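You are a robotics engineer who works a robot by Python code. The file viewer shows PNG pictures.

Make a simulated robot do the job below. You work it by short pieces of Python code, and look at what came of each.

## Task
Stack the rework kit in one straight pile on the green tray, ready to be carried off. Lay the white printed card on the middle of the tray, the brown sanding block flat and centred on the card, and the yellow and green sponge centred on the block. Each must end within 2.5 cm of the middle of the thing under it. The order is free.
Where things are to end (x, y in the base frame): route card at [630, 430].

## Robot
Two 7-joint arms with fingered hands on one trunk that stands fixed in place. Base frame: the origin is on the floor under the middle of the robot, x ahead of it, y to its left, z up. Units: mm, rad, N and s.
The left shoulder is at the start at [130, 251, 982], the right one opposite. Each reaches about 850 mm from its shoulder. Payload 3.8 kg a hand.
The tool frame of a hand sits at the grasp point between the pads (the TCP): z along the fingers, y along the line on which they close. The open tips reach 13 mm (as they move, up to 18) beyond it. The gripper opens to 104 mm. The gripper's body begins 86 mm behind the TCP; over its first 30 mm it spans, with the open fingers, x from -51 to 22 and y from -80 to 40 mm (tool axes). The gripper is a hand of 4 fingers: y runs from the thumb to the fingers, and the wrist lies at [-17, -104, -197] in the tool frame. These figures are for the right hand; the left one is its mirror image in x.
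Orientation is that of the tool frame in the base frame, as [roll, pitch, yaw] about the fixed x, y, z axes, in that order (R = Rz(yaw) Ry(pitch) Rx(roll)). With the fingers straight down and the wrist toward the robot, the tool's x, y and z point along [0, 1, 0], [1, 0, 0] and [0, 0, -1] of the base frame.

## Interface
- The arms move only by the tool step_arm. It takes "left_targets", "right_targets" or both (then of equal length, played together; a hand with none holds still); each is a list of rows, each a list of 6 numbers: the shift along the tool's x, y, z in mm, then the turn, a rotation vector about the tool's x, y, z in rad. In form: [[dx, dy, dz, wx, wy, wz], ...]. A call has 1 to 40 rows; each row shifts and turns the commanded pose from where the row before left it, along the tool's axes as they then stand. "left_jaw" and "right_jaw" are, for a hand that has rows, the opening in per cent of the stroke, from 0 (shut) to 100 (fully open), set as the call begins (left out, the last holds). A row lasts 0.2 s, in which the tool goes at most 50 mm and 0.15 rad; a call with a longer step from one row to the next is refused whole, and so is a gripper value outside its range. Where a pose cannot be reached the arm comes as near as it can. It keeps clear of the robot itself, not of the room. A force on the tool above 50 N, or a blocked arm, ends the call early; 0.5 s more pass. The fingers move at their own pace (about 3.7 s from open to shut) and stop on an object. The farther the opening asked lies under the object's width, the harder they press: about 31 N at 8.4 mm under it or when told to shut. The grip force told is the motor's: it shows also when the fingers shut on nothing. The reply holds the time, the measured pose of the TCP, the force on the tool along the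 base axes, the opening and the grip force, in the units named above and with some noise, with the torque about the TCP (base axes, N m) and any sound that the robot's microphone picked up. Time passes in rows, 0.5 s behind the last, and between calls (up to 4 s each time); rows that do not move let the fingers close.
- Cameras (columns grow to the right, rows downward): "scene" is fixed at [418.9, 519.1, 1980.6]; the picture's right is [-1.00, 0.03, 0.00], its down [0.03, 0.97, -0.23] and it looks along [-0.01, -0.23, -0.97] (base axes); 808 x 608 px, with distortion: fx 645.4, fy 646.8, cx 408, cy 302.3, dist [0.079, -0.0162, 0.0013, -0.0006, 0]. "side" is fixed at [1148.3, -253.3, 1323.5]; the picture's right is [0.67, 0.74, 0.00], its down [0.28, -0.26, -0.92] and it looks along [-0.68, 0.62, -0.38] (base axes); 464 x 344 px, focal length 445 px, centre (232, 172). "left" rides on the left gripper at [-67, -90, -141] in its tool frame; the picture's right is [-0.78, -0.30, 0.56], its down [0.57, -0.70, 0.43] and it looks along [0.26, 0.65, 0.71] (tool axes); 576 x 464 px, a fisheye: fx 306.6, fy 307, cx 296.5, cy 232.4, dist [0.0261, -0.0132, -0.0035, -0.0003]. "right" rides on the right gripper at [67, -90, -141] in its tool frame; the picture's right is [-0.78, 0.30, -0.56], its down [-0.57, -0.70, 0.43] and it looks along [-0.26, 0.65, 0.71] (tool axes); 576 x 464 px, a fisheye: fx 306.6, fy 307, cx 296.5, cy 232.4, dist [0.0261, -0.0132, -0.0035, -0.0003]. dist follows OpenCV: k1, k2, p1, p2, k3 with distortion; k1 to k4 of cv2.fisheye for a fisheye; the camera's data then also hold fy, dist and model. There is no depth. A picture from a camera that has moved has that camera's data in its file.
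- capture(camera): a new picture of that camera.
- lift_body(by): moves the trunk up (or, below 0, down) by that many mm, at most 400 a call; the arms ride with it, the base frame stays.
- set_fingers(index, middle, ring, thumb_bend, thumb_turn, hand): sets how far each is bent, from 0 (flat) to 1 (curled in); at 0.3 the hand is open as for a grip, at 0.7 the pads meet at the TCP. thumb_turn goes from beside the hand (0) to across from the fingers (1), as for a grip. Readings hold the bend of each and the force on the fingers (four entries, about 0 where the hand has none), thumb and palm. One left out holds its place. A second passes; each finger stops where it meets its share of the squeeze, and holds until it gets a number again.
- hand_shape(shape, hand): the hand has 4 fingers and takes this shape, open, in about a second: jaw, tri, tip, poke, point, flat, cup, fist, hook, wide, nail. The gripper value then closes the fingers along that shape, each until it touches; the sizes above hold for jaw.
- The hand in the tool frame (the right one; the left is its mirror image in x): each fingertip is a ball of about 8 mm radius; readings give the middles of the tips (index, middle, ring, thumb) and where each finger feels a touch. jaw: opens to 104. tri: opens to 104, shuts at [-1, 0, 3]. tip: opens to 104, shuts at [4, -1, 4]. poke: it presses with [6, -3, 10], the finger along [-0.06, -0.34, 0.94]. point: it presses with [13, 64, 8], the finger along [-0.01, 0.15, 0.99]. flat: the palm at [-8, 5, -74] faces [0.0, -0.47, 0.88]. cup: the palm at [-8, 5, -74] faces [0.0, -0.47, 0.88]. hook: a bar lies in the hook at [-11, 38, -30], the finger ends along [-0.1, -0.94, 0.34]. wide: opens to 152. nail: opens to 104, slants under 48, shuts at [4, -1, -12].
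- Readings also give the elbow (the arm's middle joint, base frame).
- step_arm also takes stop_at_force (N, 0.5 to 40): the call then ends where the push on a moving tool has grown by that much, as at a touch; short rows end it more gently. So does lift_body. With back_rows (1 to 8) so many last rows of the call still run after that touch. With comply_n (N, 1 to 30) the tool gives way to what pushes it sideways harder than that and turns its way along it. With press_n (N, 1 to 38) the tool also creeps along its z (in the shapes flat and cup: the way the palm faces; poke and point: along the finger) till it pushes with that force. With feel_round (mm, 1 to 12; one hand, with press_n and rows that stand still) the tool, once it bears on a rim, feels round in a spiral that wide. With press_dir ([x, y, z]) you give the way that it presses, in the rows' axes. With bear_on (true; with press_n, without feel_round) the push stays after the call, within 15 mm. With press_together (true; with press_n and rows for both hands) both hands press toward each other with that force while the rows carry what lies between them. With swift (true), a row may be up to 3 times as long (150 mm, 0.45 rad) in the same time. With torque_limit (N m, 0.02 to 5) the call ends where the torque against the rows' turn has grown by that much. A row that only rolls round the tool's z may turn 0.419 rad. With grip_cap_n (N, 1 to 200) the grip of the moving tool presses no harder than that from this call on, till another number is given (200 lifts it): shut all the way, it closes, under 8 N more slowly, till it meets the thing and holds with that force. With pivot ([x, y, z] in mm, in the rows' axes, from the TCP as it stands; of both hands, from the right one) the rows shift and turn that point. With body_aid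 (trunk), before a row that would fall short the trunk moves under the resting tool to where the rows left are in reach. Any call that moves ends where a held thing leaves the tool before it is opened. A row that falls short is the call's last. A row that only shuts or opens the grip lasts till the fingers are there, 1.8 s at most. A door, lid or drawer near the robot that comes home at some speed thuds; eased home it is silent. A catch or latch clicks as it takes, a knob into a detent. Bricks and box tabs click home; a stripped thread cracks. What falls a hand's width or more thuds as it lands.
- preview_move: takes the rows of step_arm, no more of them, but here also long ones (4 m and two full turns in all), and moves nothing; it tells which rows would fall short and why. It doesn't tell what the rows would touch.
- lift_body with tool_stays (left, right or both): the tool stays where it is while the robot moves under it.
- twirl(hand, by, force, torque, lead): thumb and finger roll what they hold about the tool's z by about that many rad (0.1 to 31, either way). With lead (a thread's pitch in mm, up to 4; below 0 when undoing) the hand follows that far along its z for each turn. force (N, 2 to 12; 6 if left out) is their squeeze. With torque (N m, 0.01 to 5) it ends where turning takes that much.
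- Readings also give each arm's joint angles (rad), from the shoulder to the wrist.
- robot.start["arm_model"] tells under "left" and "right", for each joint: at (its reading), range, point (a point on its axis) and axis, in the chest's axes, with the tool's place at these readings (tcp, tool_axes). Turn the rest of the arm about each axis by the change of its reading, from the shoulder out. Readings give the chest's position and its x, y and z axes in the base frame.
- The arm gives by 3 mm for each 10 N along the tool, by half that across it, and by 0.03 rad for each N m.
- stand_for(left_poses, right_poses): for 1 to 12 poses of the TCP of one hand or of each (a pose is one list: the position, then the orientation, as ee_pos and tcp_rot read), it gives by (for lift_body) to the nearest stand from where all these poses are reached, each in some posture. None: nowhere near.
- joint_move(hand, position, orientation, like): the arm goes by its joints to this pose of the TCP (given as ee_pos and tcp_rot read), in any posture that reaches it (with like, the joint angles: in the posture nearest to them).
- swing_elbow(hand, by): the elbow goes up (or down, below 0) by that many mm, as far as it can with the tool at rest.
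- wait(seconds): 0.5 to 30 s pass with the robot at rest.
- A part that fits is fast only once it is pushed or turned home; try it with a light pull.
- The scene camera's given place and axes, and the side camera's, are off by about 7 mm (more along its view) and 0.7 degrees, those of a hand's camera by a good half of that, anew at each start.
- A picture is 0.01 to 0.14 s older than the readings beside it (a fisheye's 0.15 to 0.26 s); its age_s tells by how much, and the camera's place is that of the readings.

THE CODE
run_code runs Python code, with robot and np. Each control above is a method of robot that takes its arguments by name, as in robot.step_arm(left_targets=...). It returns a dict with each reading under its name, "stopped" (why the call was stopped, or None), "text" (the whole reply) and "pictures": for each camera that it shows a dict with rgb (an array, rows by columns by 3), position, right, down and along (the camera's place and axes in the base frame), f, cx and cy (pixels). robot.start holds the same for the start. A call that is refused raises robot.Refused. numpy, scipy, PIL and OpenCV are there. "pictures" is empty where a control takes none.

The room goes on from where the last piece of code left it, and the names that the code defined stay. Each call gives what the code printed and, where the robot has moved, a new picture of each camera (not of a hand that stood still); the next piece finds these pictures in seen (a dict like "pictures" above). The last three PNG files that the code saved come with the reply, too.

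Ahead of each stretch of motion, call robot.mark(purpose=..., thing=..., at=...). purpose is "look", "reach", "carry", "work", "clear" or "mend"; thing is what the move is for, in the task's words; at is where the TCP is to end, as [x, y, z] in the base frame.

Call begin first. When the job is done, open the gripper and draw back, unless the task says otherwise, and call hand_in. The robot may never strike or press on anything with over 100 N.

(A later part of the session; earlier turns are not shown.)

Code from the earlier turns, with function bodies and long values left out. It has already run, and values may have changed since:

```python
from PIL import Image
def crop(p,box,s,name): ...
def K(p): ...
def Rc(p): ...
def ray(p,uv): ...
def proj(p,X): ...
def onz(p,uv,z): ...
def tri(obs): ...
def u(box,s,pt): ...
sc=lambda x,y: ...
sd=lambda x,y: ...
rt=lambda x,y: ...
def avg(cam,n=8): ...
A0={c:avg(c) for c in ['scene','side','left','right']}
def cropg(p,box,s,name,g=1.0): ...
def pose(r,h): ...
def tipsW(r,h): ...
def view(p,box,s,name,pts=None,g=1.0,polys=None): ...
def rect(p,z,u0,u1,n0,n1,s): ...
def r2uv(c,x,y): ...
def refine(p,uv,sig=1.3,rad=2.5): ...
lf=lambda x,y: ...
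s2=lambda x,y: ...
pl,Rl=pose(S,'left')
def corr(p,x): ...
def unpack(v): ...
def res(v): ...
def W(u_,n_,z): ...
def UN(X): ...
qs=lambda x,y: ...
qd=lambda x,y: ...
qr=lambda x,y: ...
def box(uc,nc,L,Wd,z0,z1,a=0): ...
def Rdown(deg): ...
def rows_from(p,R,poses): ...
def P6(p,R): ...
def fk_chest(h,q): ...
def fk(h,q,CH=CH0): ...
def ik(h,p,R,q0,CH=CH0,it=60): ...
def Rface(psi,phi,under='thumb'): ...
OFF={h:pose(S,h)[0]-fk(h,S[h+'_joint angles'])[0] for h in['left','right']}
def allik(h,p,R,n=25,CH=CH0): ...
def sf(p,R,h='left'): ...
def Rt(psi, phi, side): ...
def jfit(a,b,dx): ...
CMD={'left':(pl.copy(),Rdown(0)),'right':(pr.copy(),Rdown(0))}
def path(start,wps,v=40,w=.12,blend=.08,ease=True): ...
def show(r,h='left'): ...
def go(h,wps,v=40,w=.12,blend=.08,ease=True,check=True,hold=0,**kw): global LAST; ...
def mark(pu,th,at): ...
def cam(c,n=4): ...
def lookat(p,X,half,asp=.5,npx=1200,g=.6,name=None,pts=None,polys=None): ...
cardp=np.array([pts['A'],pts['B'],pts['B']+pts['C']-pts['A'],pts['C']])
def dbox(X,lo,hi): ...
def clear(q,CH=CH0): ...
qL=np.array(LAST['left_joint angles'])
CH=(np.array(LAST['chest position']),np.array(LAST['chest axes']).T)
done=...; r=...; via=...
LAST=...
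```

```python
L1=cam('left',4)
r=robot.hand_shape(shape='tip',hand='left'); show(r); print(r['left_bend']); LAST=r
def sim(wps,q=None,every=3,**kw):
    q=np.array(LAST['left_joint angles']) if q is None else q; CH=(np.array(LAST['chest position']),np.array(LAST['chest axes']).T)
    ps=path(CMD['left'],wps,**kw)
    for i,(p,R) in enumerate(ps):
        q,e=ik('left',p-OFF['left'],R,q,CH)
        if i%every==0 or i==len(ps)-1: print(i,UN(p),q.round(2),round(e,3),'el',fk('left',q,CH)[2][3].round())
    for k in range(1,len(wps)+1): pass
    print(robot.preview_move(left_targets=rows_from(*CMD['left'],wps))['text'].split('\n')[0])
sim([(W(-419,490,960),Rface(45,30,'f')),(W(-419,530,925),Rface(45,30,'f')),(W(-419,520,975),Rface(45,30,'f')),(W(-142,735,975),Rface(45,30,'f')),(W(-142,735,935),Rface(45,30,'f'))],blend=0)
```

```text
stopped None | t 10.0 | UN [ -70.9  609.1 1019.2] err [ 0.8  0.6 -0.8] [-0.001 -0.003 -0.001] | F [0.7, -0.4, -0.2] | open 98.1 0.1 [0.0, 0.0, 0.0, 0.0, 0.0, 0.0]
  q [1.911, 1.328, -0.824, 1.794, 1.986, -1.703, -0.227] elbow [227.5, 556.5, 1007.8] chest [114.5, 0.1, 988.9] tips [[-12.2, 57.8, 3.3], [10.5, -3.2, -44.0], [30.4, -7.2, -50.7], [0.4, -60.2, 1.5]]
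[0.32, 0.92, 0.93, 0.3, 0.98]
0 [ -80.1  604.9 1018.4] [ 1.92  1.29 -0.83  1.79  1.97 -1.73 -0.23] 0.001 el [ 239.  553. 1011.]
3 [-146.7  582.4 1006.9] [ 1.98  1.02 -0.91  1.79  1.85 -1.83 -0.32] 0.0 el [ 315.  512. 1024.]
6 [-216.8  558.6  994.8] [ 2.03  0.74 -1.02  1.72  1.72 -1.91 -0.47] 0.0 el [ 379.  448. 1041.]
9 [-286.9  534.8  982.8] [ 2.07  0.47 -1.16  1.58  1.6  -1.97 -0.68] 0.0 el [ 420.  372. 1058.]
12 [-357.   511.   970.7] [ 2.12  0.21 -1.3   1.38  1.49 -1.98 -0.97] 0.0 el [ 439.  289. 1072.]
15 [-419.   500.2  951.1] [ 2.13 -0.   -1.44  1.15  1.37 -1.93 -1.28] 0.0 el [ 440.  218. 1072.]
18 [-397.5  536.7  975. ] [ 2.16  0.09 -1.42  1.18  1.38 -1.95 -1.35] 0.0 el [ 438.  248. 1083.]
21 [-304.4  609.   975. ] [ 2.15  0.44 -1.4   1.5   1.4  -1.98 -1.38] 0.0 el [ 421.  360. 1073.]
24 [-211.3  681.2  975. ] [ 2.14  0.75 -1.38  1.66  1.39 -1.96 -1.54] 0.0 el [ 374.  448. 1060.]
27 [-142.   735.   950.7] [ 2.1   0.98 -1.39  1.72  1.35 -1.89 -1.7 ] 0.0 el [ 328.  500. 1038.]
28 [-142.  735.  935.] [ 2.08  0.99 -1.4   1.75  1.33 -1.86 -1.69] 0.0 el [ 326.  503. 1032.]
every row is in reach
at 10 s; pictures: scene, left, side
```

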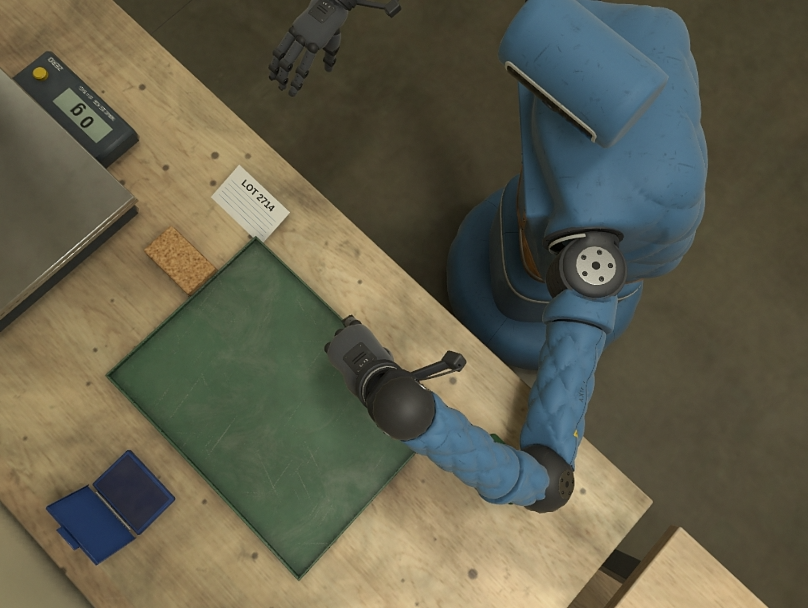

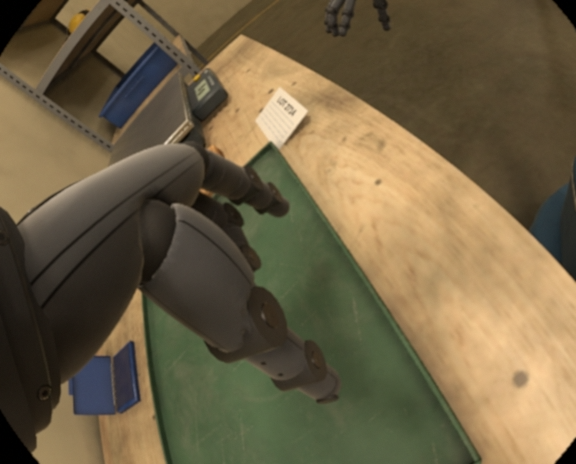

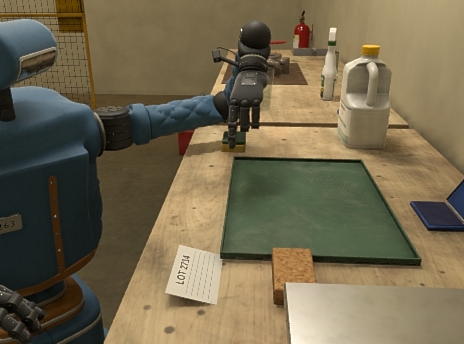

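```python
Rc30=Rface(45,30,'f')
mark('reach','route card',W(-404,492,943))
r=go('left',[(W(-375,488,975),Rface(50,34,'f')),(W(-404,492,943),Rc30)],blend=.1,left_jaw=18)
R2=cam('right',6);S2=cam('side',6);L2=cam('left',4);Sc2=cam('scene',4)
T=tipsW(r,'left');print([UN(t) for t in T])
i1=lookat(R2,W(-410,510,925),100,g=.5,pts=np.r_[T,cardp]);i2=lookat(S2,W(-410,490,925),110,g=.6,pts=np.r_[T,cardp])
Image.fromarray(np.vstack([i1,i2])).save('a.png')
view(L2,(100,100,500,464),3,'b.png',T,0.7,[cardp]);
```

```text
17 rows
stopped None | t 14.4 | UN [-403.   491.1  942.1] err [-1.4  0.1 -0.9] [-0.003  0.007 -0.004] | F [0.1, -0.5, -0.6] | open 17.7 0.0 [0.0, 0.1, 0.0, 0.0, 0.0, 0.0]
  q [2.3, 0.045, -1.709, 1.272, 1.646, -1.747, -1.194] elbow [422.6, 237.9, 1116.2] chest [114.0, -0.8, 988.4] tips [[-7.9, 16.0, 4.3], [10.6, -4.6, -45.9], [30.3, -6.4, -53.4], [-1.0, -18.0, 2.1]]
   {"left joints allow a turn about the tool's z of": [1.047, -3.316]}
[array([-395. ,  486.7,  926.1]), array([-413.5,  453.8,  969.2]), array([-433.2,  448.1,  974.5]), array([-402.1,  502. ,  956.6])]
at 14 s; pictures: scene, left, side, a.png, b.png
```

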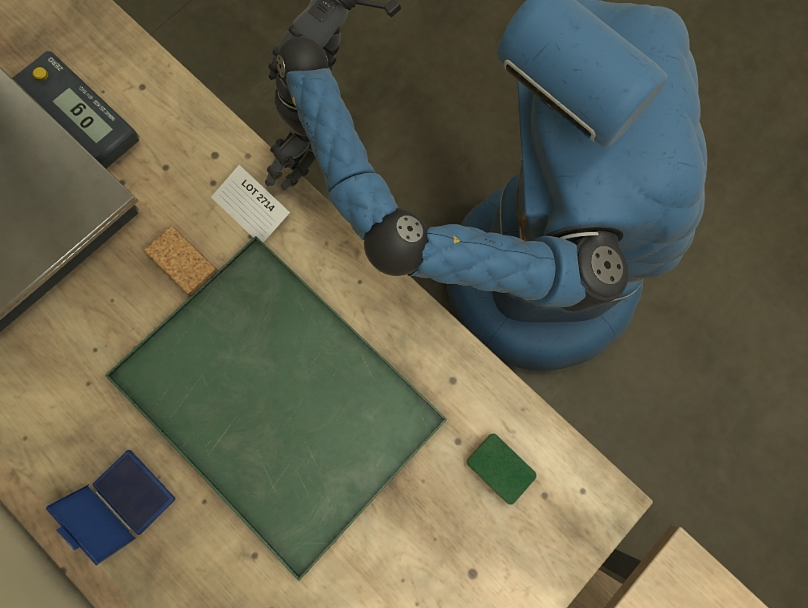

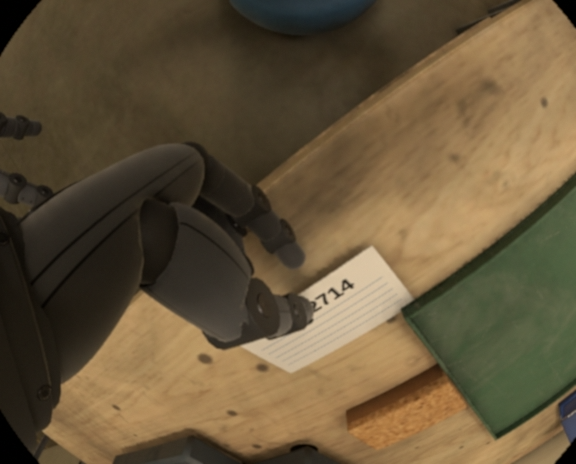

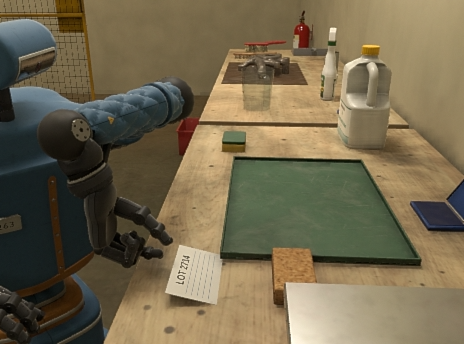

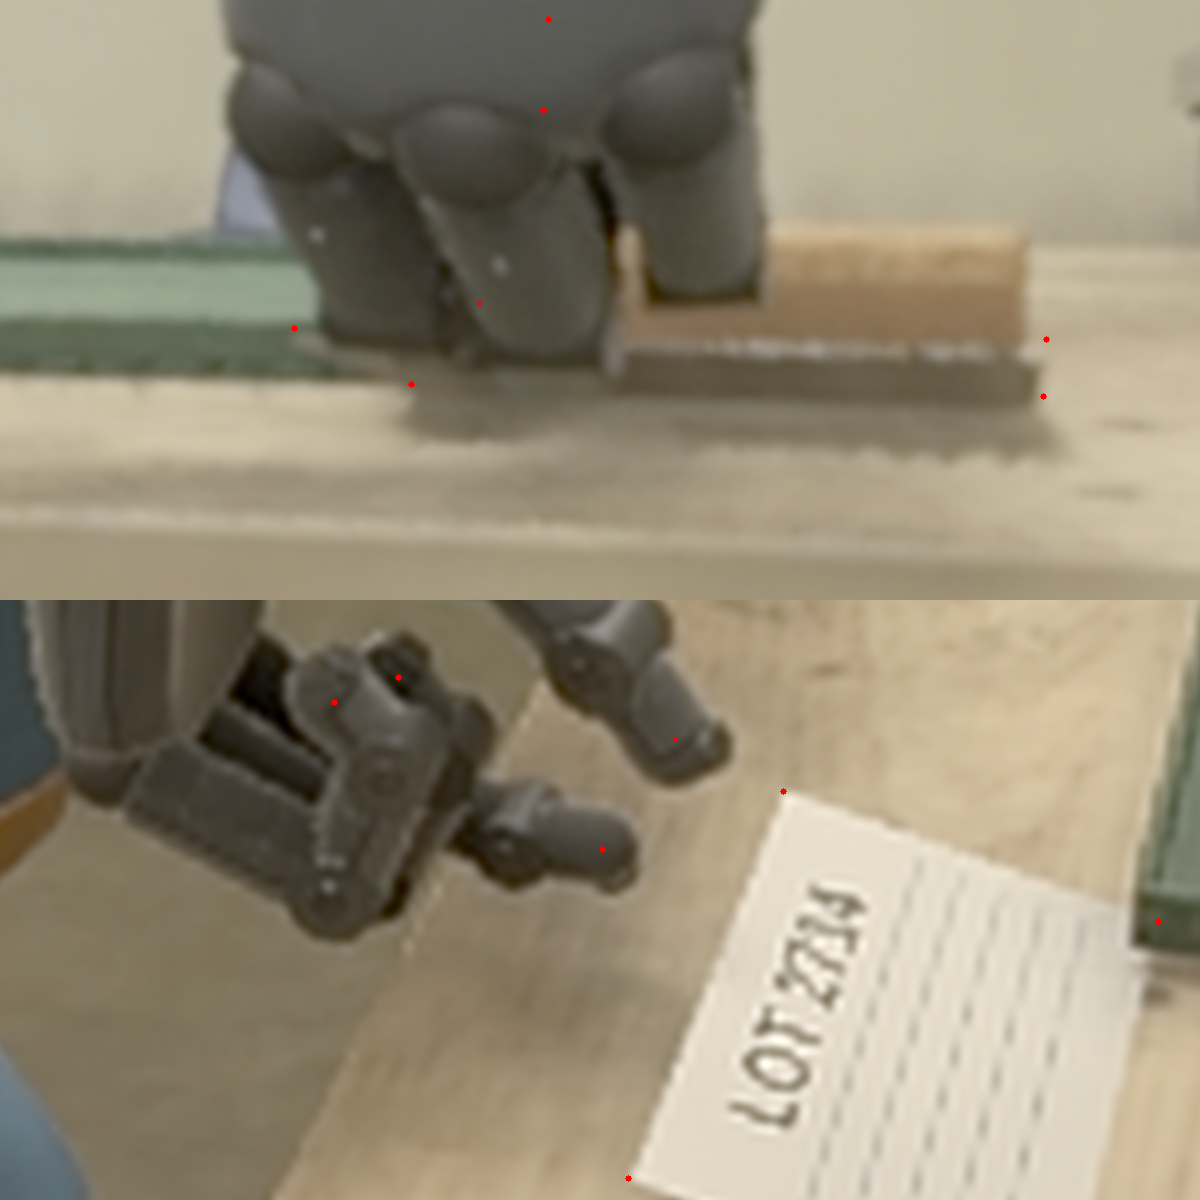

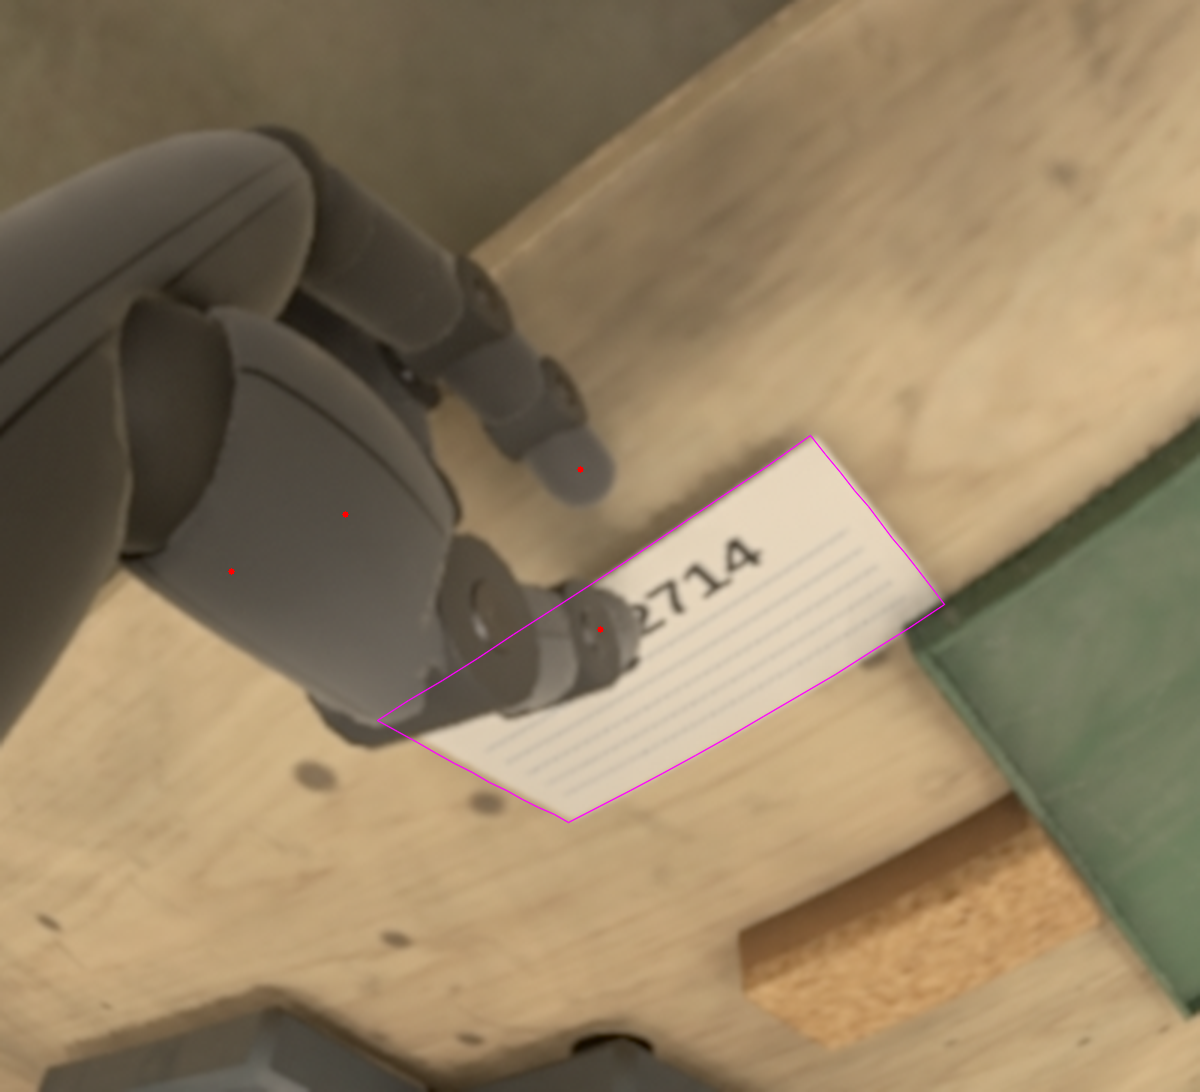

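```python
mark('reach','route card',W(-404,526,926.4))
r=go('left',[(W(-404,504,926.6),Rc30)],v=5,stop_at_force=3)
def lookcard():
    global R2,S2,L2
    R2=cam('right',6);S2=cam('side',6);L2=cam('left',4)
    T=tipsW(LAST,'left');print([UN(t) for t in T])
    i1=lookat(R2,W(-410,510,920),100,g=.5,pts=np.r_[T,cardp]);i2=lookat(S2,W(-410,510,915),110,g=.6,pts=np.r_[T,cardp])
    Image.fromarray(np.vstack([i1,i2])).save('a.png')
    view(L2,(130,130,480,420),3,'b.png',T,0.7,[cardp])
lookcard()
```

```text
6 rows
stopped None | t 16.1 | UN [-401.2  504.3  927.9] err [-1.8  2.2  1.3] [-0.003  0.007 -0.002] | F [0.1, 0.2, 0.3] | open 17.7 0.0 [0.1, 0.0, 0.1, 0.0, 0.0, 0.0]
  q [2.272, 0.07, -1.723, 1.286, 1.621, -1.723, -1.201] elbow [430.7, 244.4, 1107.6] chest [114.0, -0.8, 988.4] tips [[-7.9, 16.0, 4.3], [10.6, -4.6, -45.9], [30.3, -6.4, -53.4], [-1.0, -18.0, 2.1]]
   {"left joints allow a turn about the tool's z of": [1.047, -3.491]}
[array([-393.3,  499.9,  911.9]), array([-411.8,  467. ,  955. ]), array([-431.5,  461.4,  960.3]), array([-400.3,  515.2,  942.4])]
at 16 s; pictures: scene, left, side, a.png, b.png
```

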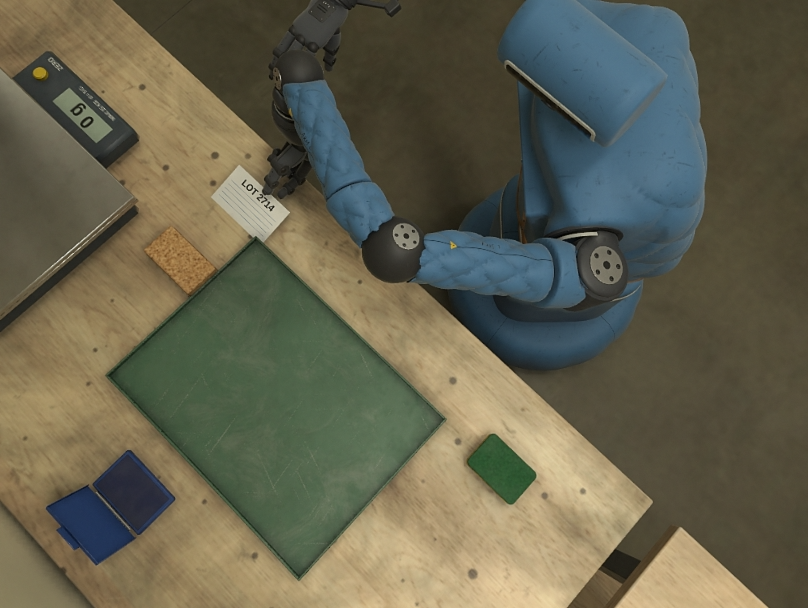

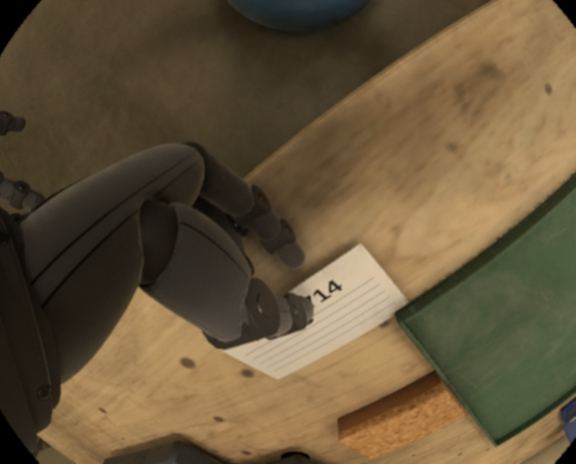

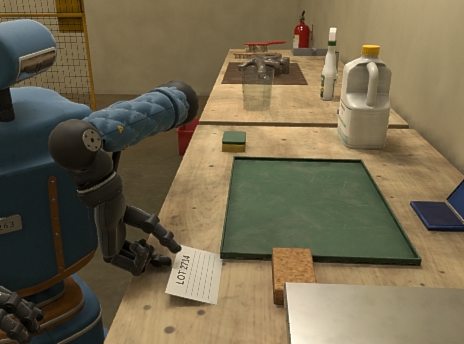

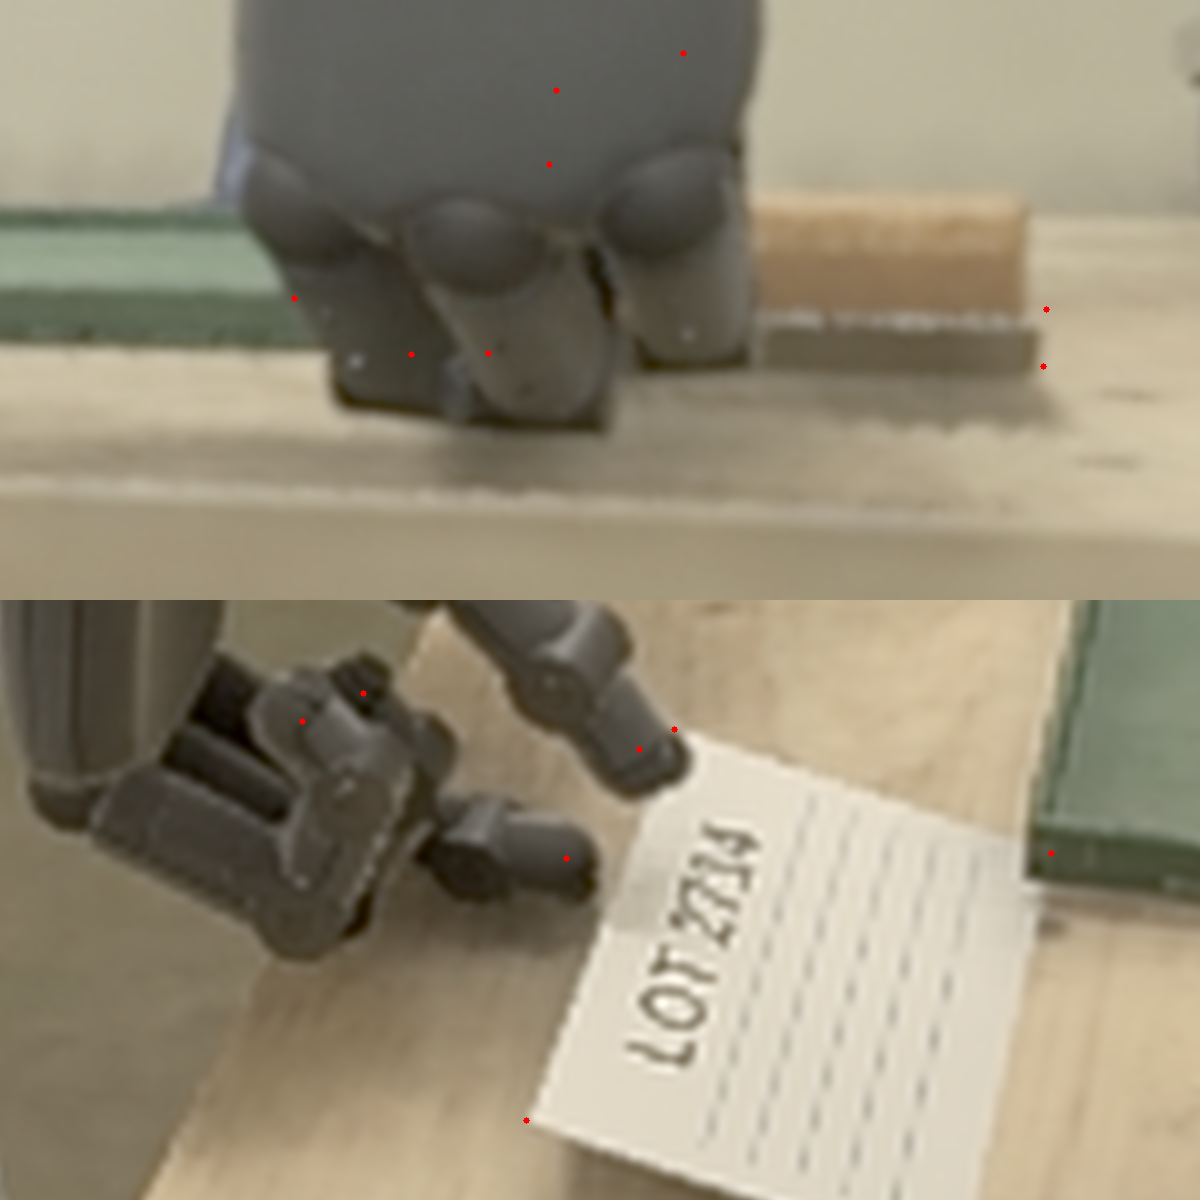

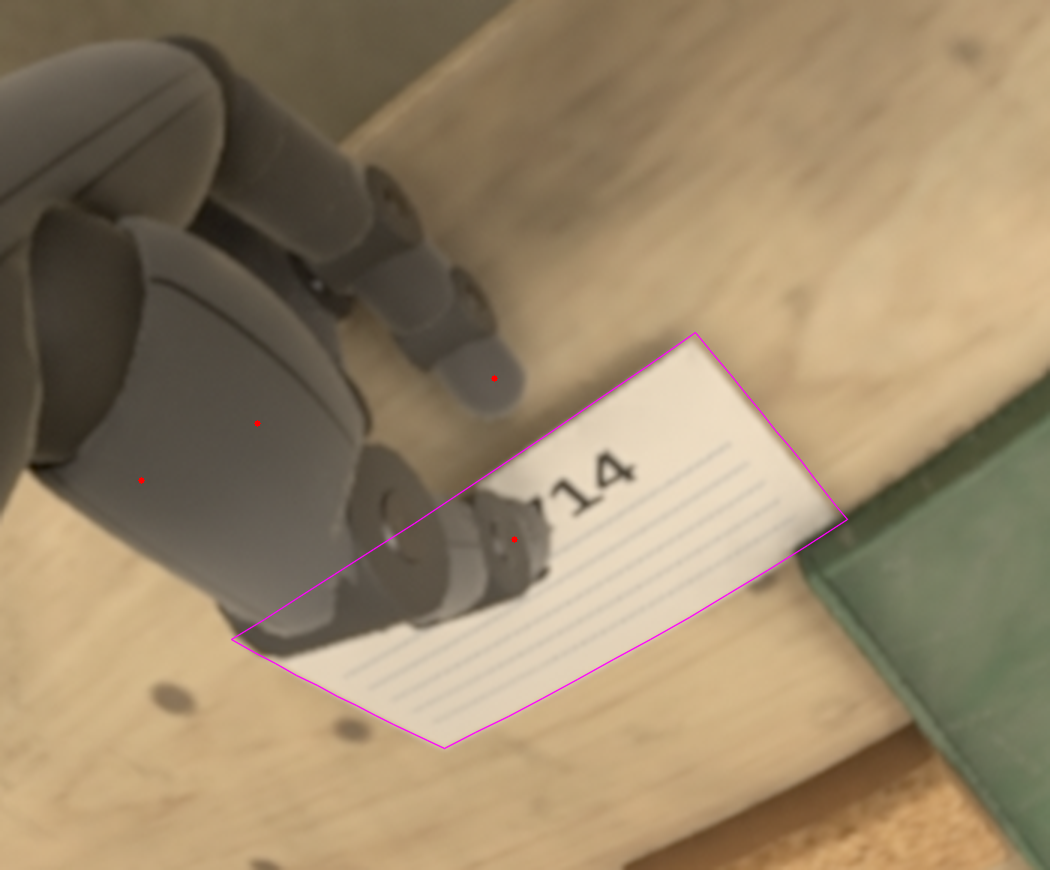

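```python
c0=A0['left']; camoff=Rc(c0)@(pl-c0['position'])
def tcpnow():
    p=robot.capture(camera='left')['pictures']['left']; return p['position']+Rc(p).T@camoff
print('settled',UN(tcpnow()))
r=go('left',[(W(-404,510,924.6),Rc30),(W(-404,525.5,924.6),Rc30)],v=4,stop_at_force=3)
print('settled',UN(tcpnow()))
lookcard()
```

```text
settled [-402.4  504.3  927.4]
7 rows
stopped stopped in row 7 (left hand): the force on the tool changed by as much as was asked; the commanded pose now lies on the row's line, as far along as the tool got | t 18.1 | UN [-403.   522.8  925.6] err [-2.7 -1.2  1. ] [-0.     0.005 -0.003] | F [0.1, 0.3, 1.9] | open 18.7 0.1 [1.6, 0.0, 0.0, 0.1, 0.0, 0.0]
  q [2.276, 0.082, -1.756, 1.251, 1.623, -1.696, -1.25] elbow [429.8, 251.9, 1103.9] chest [114.0, -0.8, 988.4] tips [[-8.3, 15.1, 3.7], [10.6, -4.6, -45.9], [30.3, -6.4, -53.4], [-1.0, -18.0, 2.1]]
   {'left_touch': [[-9.3, 30.9, -5.0], None, None, None], "left joints allow a turn about the tool's z of": [1.222, -2.443], 'stopped in row 7 (left hand)': "the force on the tool changed by as much as was asked; the commanded pose now lies on the row's line, as far along as the tool got"}
settled [-403.3  523.8  924.7]
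[array([-394.6,  518.4,  910.7]), array([-413.6,  485.4,  952.6]), array([-433.3,  479.8,  957.9]), array([-402.1,  533.6,  940.1])]
at 18 s; pictures: scene, left, side, a.png, b.png
```

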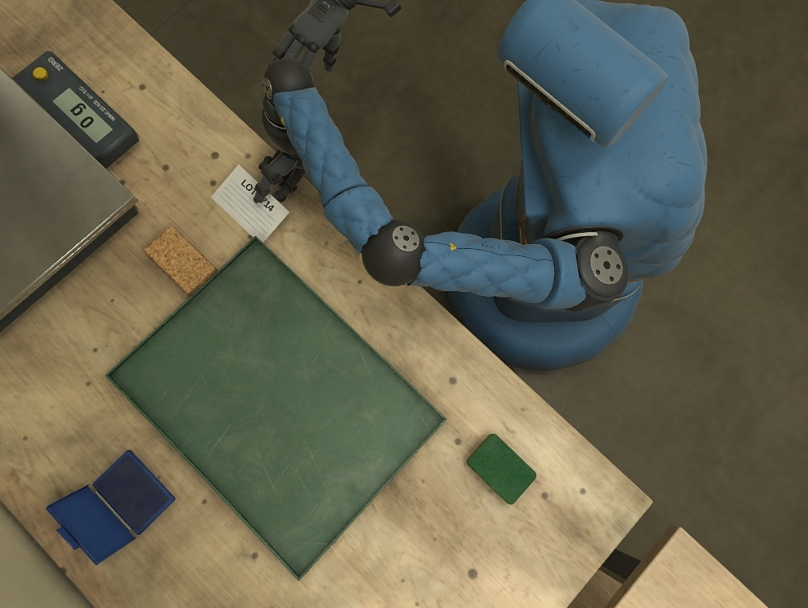

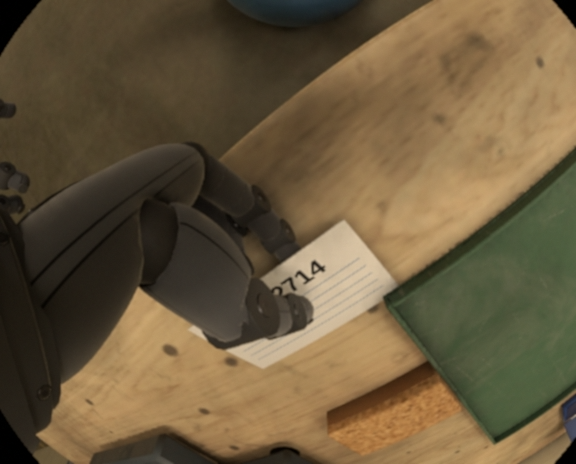

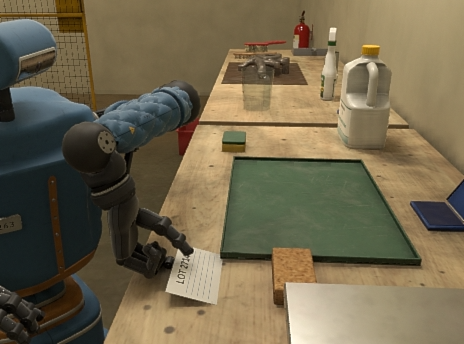

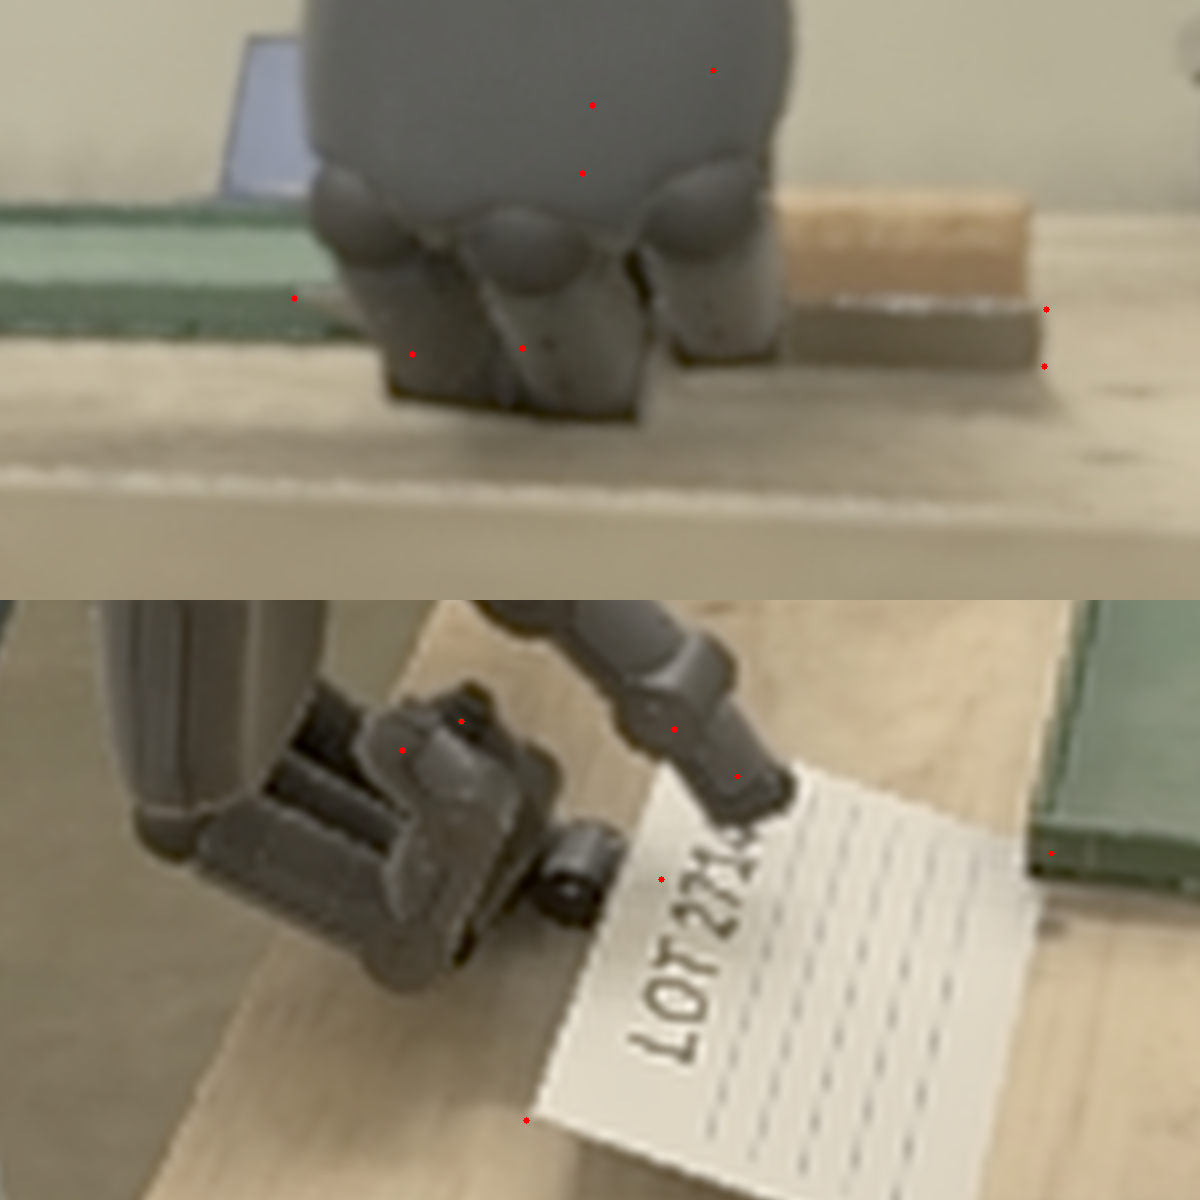

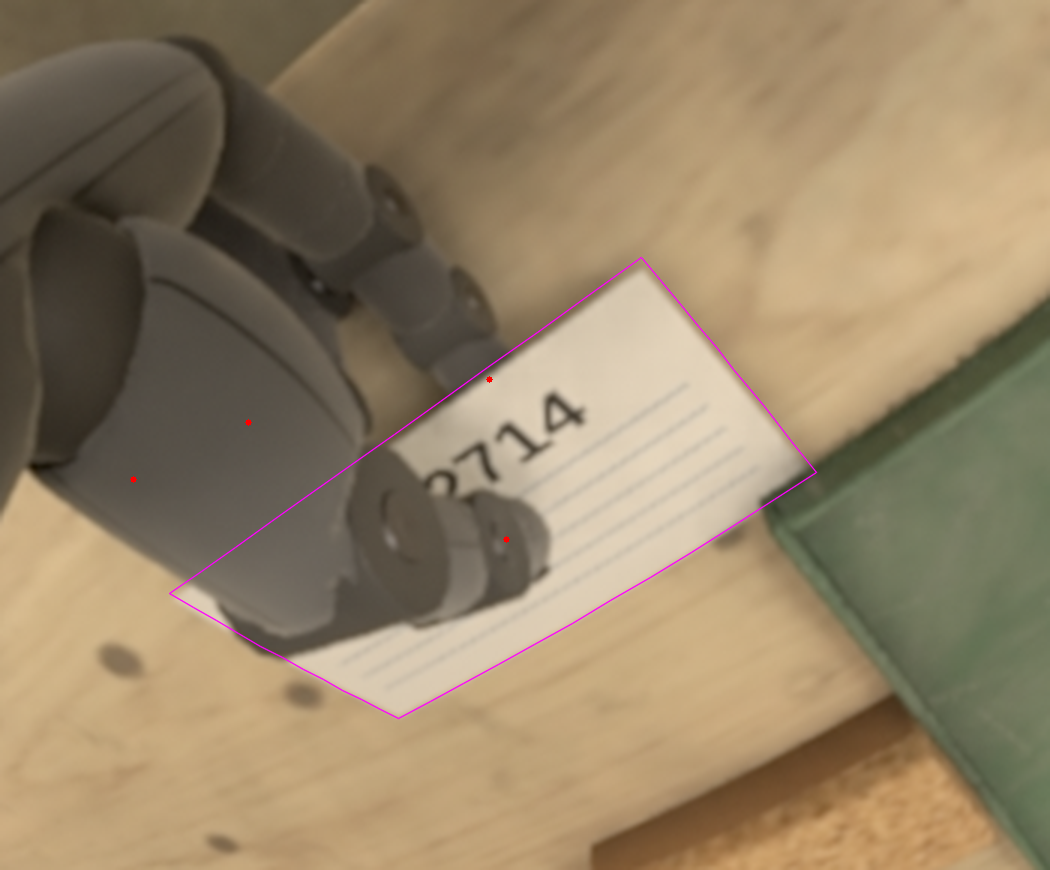

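```python
CMD['left']=(W(-404,524,924.6),Rc30)
r=go('left',[(W(-404,525.5,926.8),Rc30)],v=1.5,ease=False,hold=5,left_jaw=0,grip_cap_n=9)
print('settled',UN(tcpnow()))
lookcard()
```

```text
7 rows
stopped None | t 20.1 | UN [-403.   525.9  927.4] err [-0.5  1.   0.6] [-0.003  0.004  0.   ] | F [-1.0, 0.3, 0.0] | open 0.4 8.3 [10.2, 0.0, 0.0, 0.0, 10.0, 0.1]
  q [2.279, 0.087, -1.754, 1.257, 1.623, -1.698, -1.25] elbow [428.9, 246.7, 1107.8] chest [114.0, -0.7, 988.4] tips [[-6.8, 2.5, 4.3], [11.1, -2.6, -53.6], [29.8, -7.2, -60.9], [-0.2, -10.0, 3.6]]
   {'left_mean force': [-0.56, 0.0, -0.16], 'left_touch': [[-7.2, -3.3, 2.3], None, None, [0.4, -4.6, 3.2]], 'right_mean force': [-0.02, 0.18, 0.15], "left joints allow a turn about the tool's z of": [1.222, -2.443]}
settled [-401.7  524.1  928.4]
[array([-396.2,  528.3,  923.1]), array([-414.1,  480.9,  956.6]), array([-432.8,  476.9,  964.3]), array([-402.8,  534. ,  934.2])]
at 20 s; pictures: scene, left, side, a.png, b.png
```

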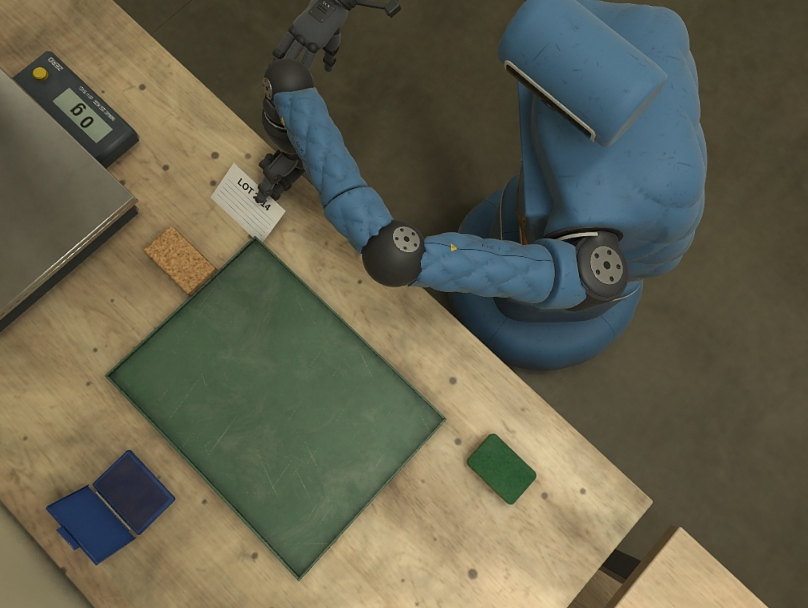

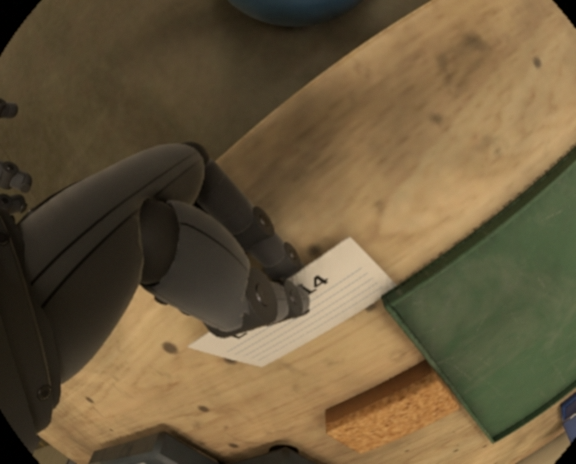

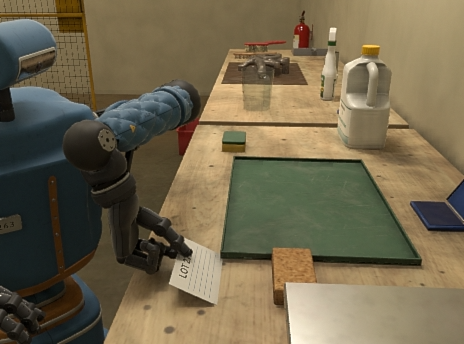

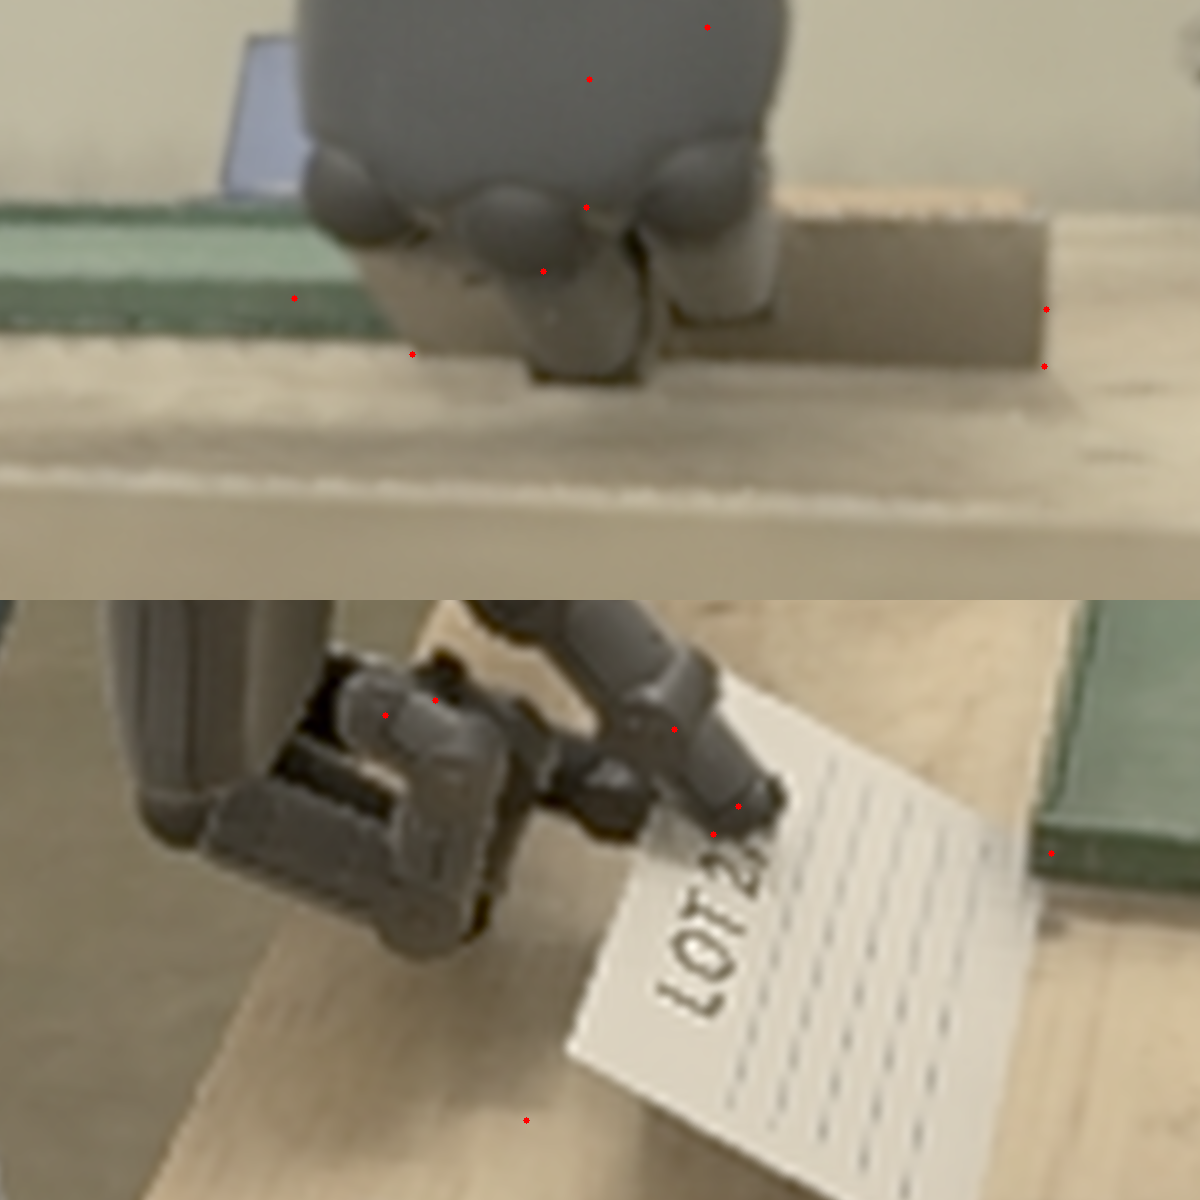

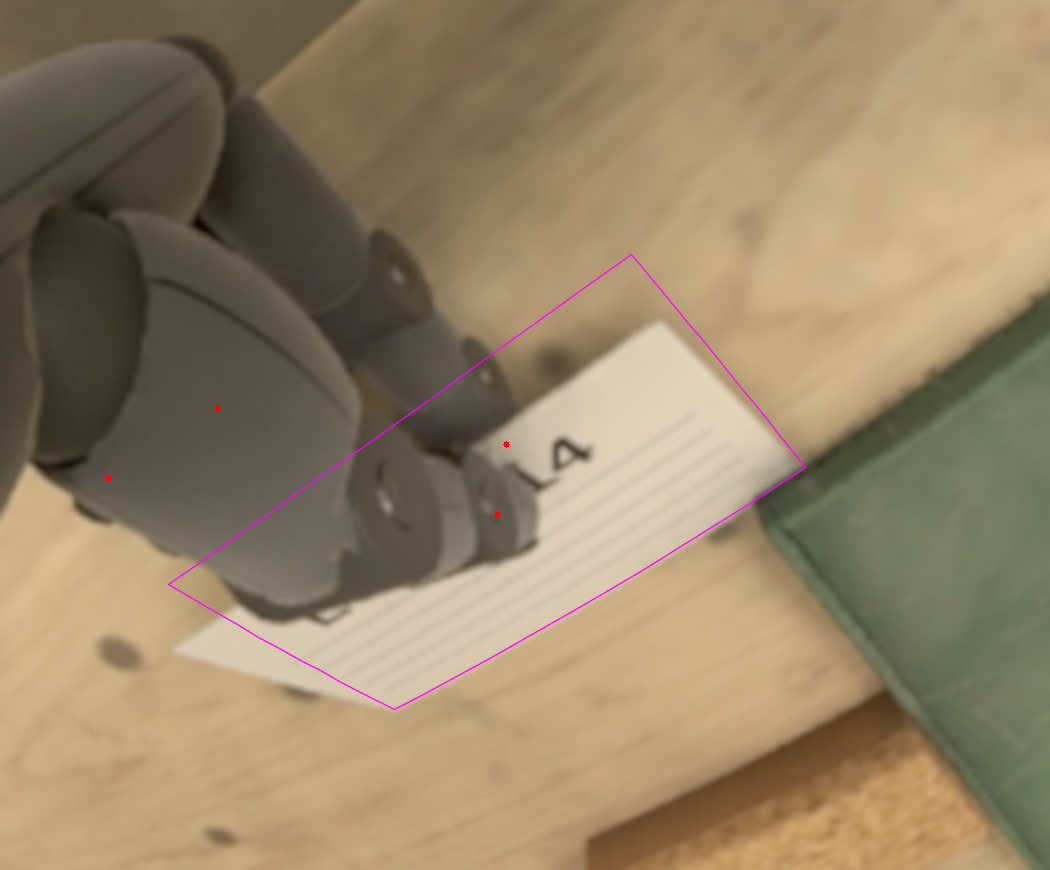

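```python
mark('carry','route card',W(-126,725,932))
r=go('left',[(W(-404,512,931),Rc30),(W(-396,510,975),Rc30)],v=6,blend=.08,stop_at_force=4)
R2=cam('right',6);S2=cam('side',6);L2=cam('left',4);Sc2=cam('scene',4)
T=tipsW(LAST,'left');print([UN(t) for t in T])
view(S2,(130,190,250,320),8,'a.png',T,0.8);view(Sc2,(190,130,320,260),8,'b.png',T,0.8);lookat(R2,W(-410,510,950),110,asp=.7,g=.5,pts=T,name='c.png');
```

```text
12 rows
stopped None | t 23.0 | UN [-395.3  508.2  974.4] err [-1.7 -0.8 -0.6] [-0.     0.003 -0.004] | F [-0.2, -0.7, -0.1] | open 0.4 8.9 [10.5, 0.0, 0.0, 0.1, 10.4, 0.0]
  q [2.344, 0.073, -1.689, 1.234, 1.663, -1.787, -1.264] elbow [417.7, 247.8, 1128.2] chest [114.0, -0.8, 988.4] tips [[-7.4, 1.3, 4.1], [11.3, -1.9, -56.9], [29.4, -4.0, -64.8], [2.0, -9.7, 2.3]]
   {'left_touch': [[-3.6, -2.2, 2.9], None, None, [-2.3, -3.8, 3.1]], "left joints allow a turn about the tool's z of": [1.047, -3.665]}
[array([-387.9,  511.1,  971.2]), array([-406.5,  459.9, 1004.6]), array([-424.6,  454.1, 1010.3]), array([-397.4,  515.1,  981.6])]
at 23 s; pictures: scene, left, side, a.png, b.png, c.png
```

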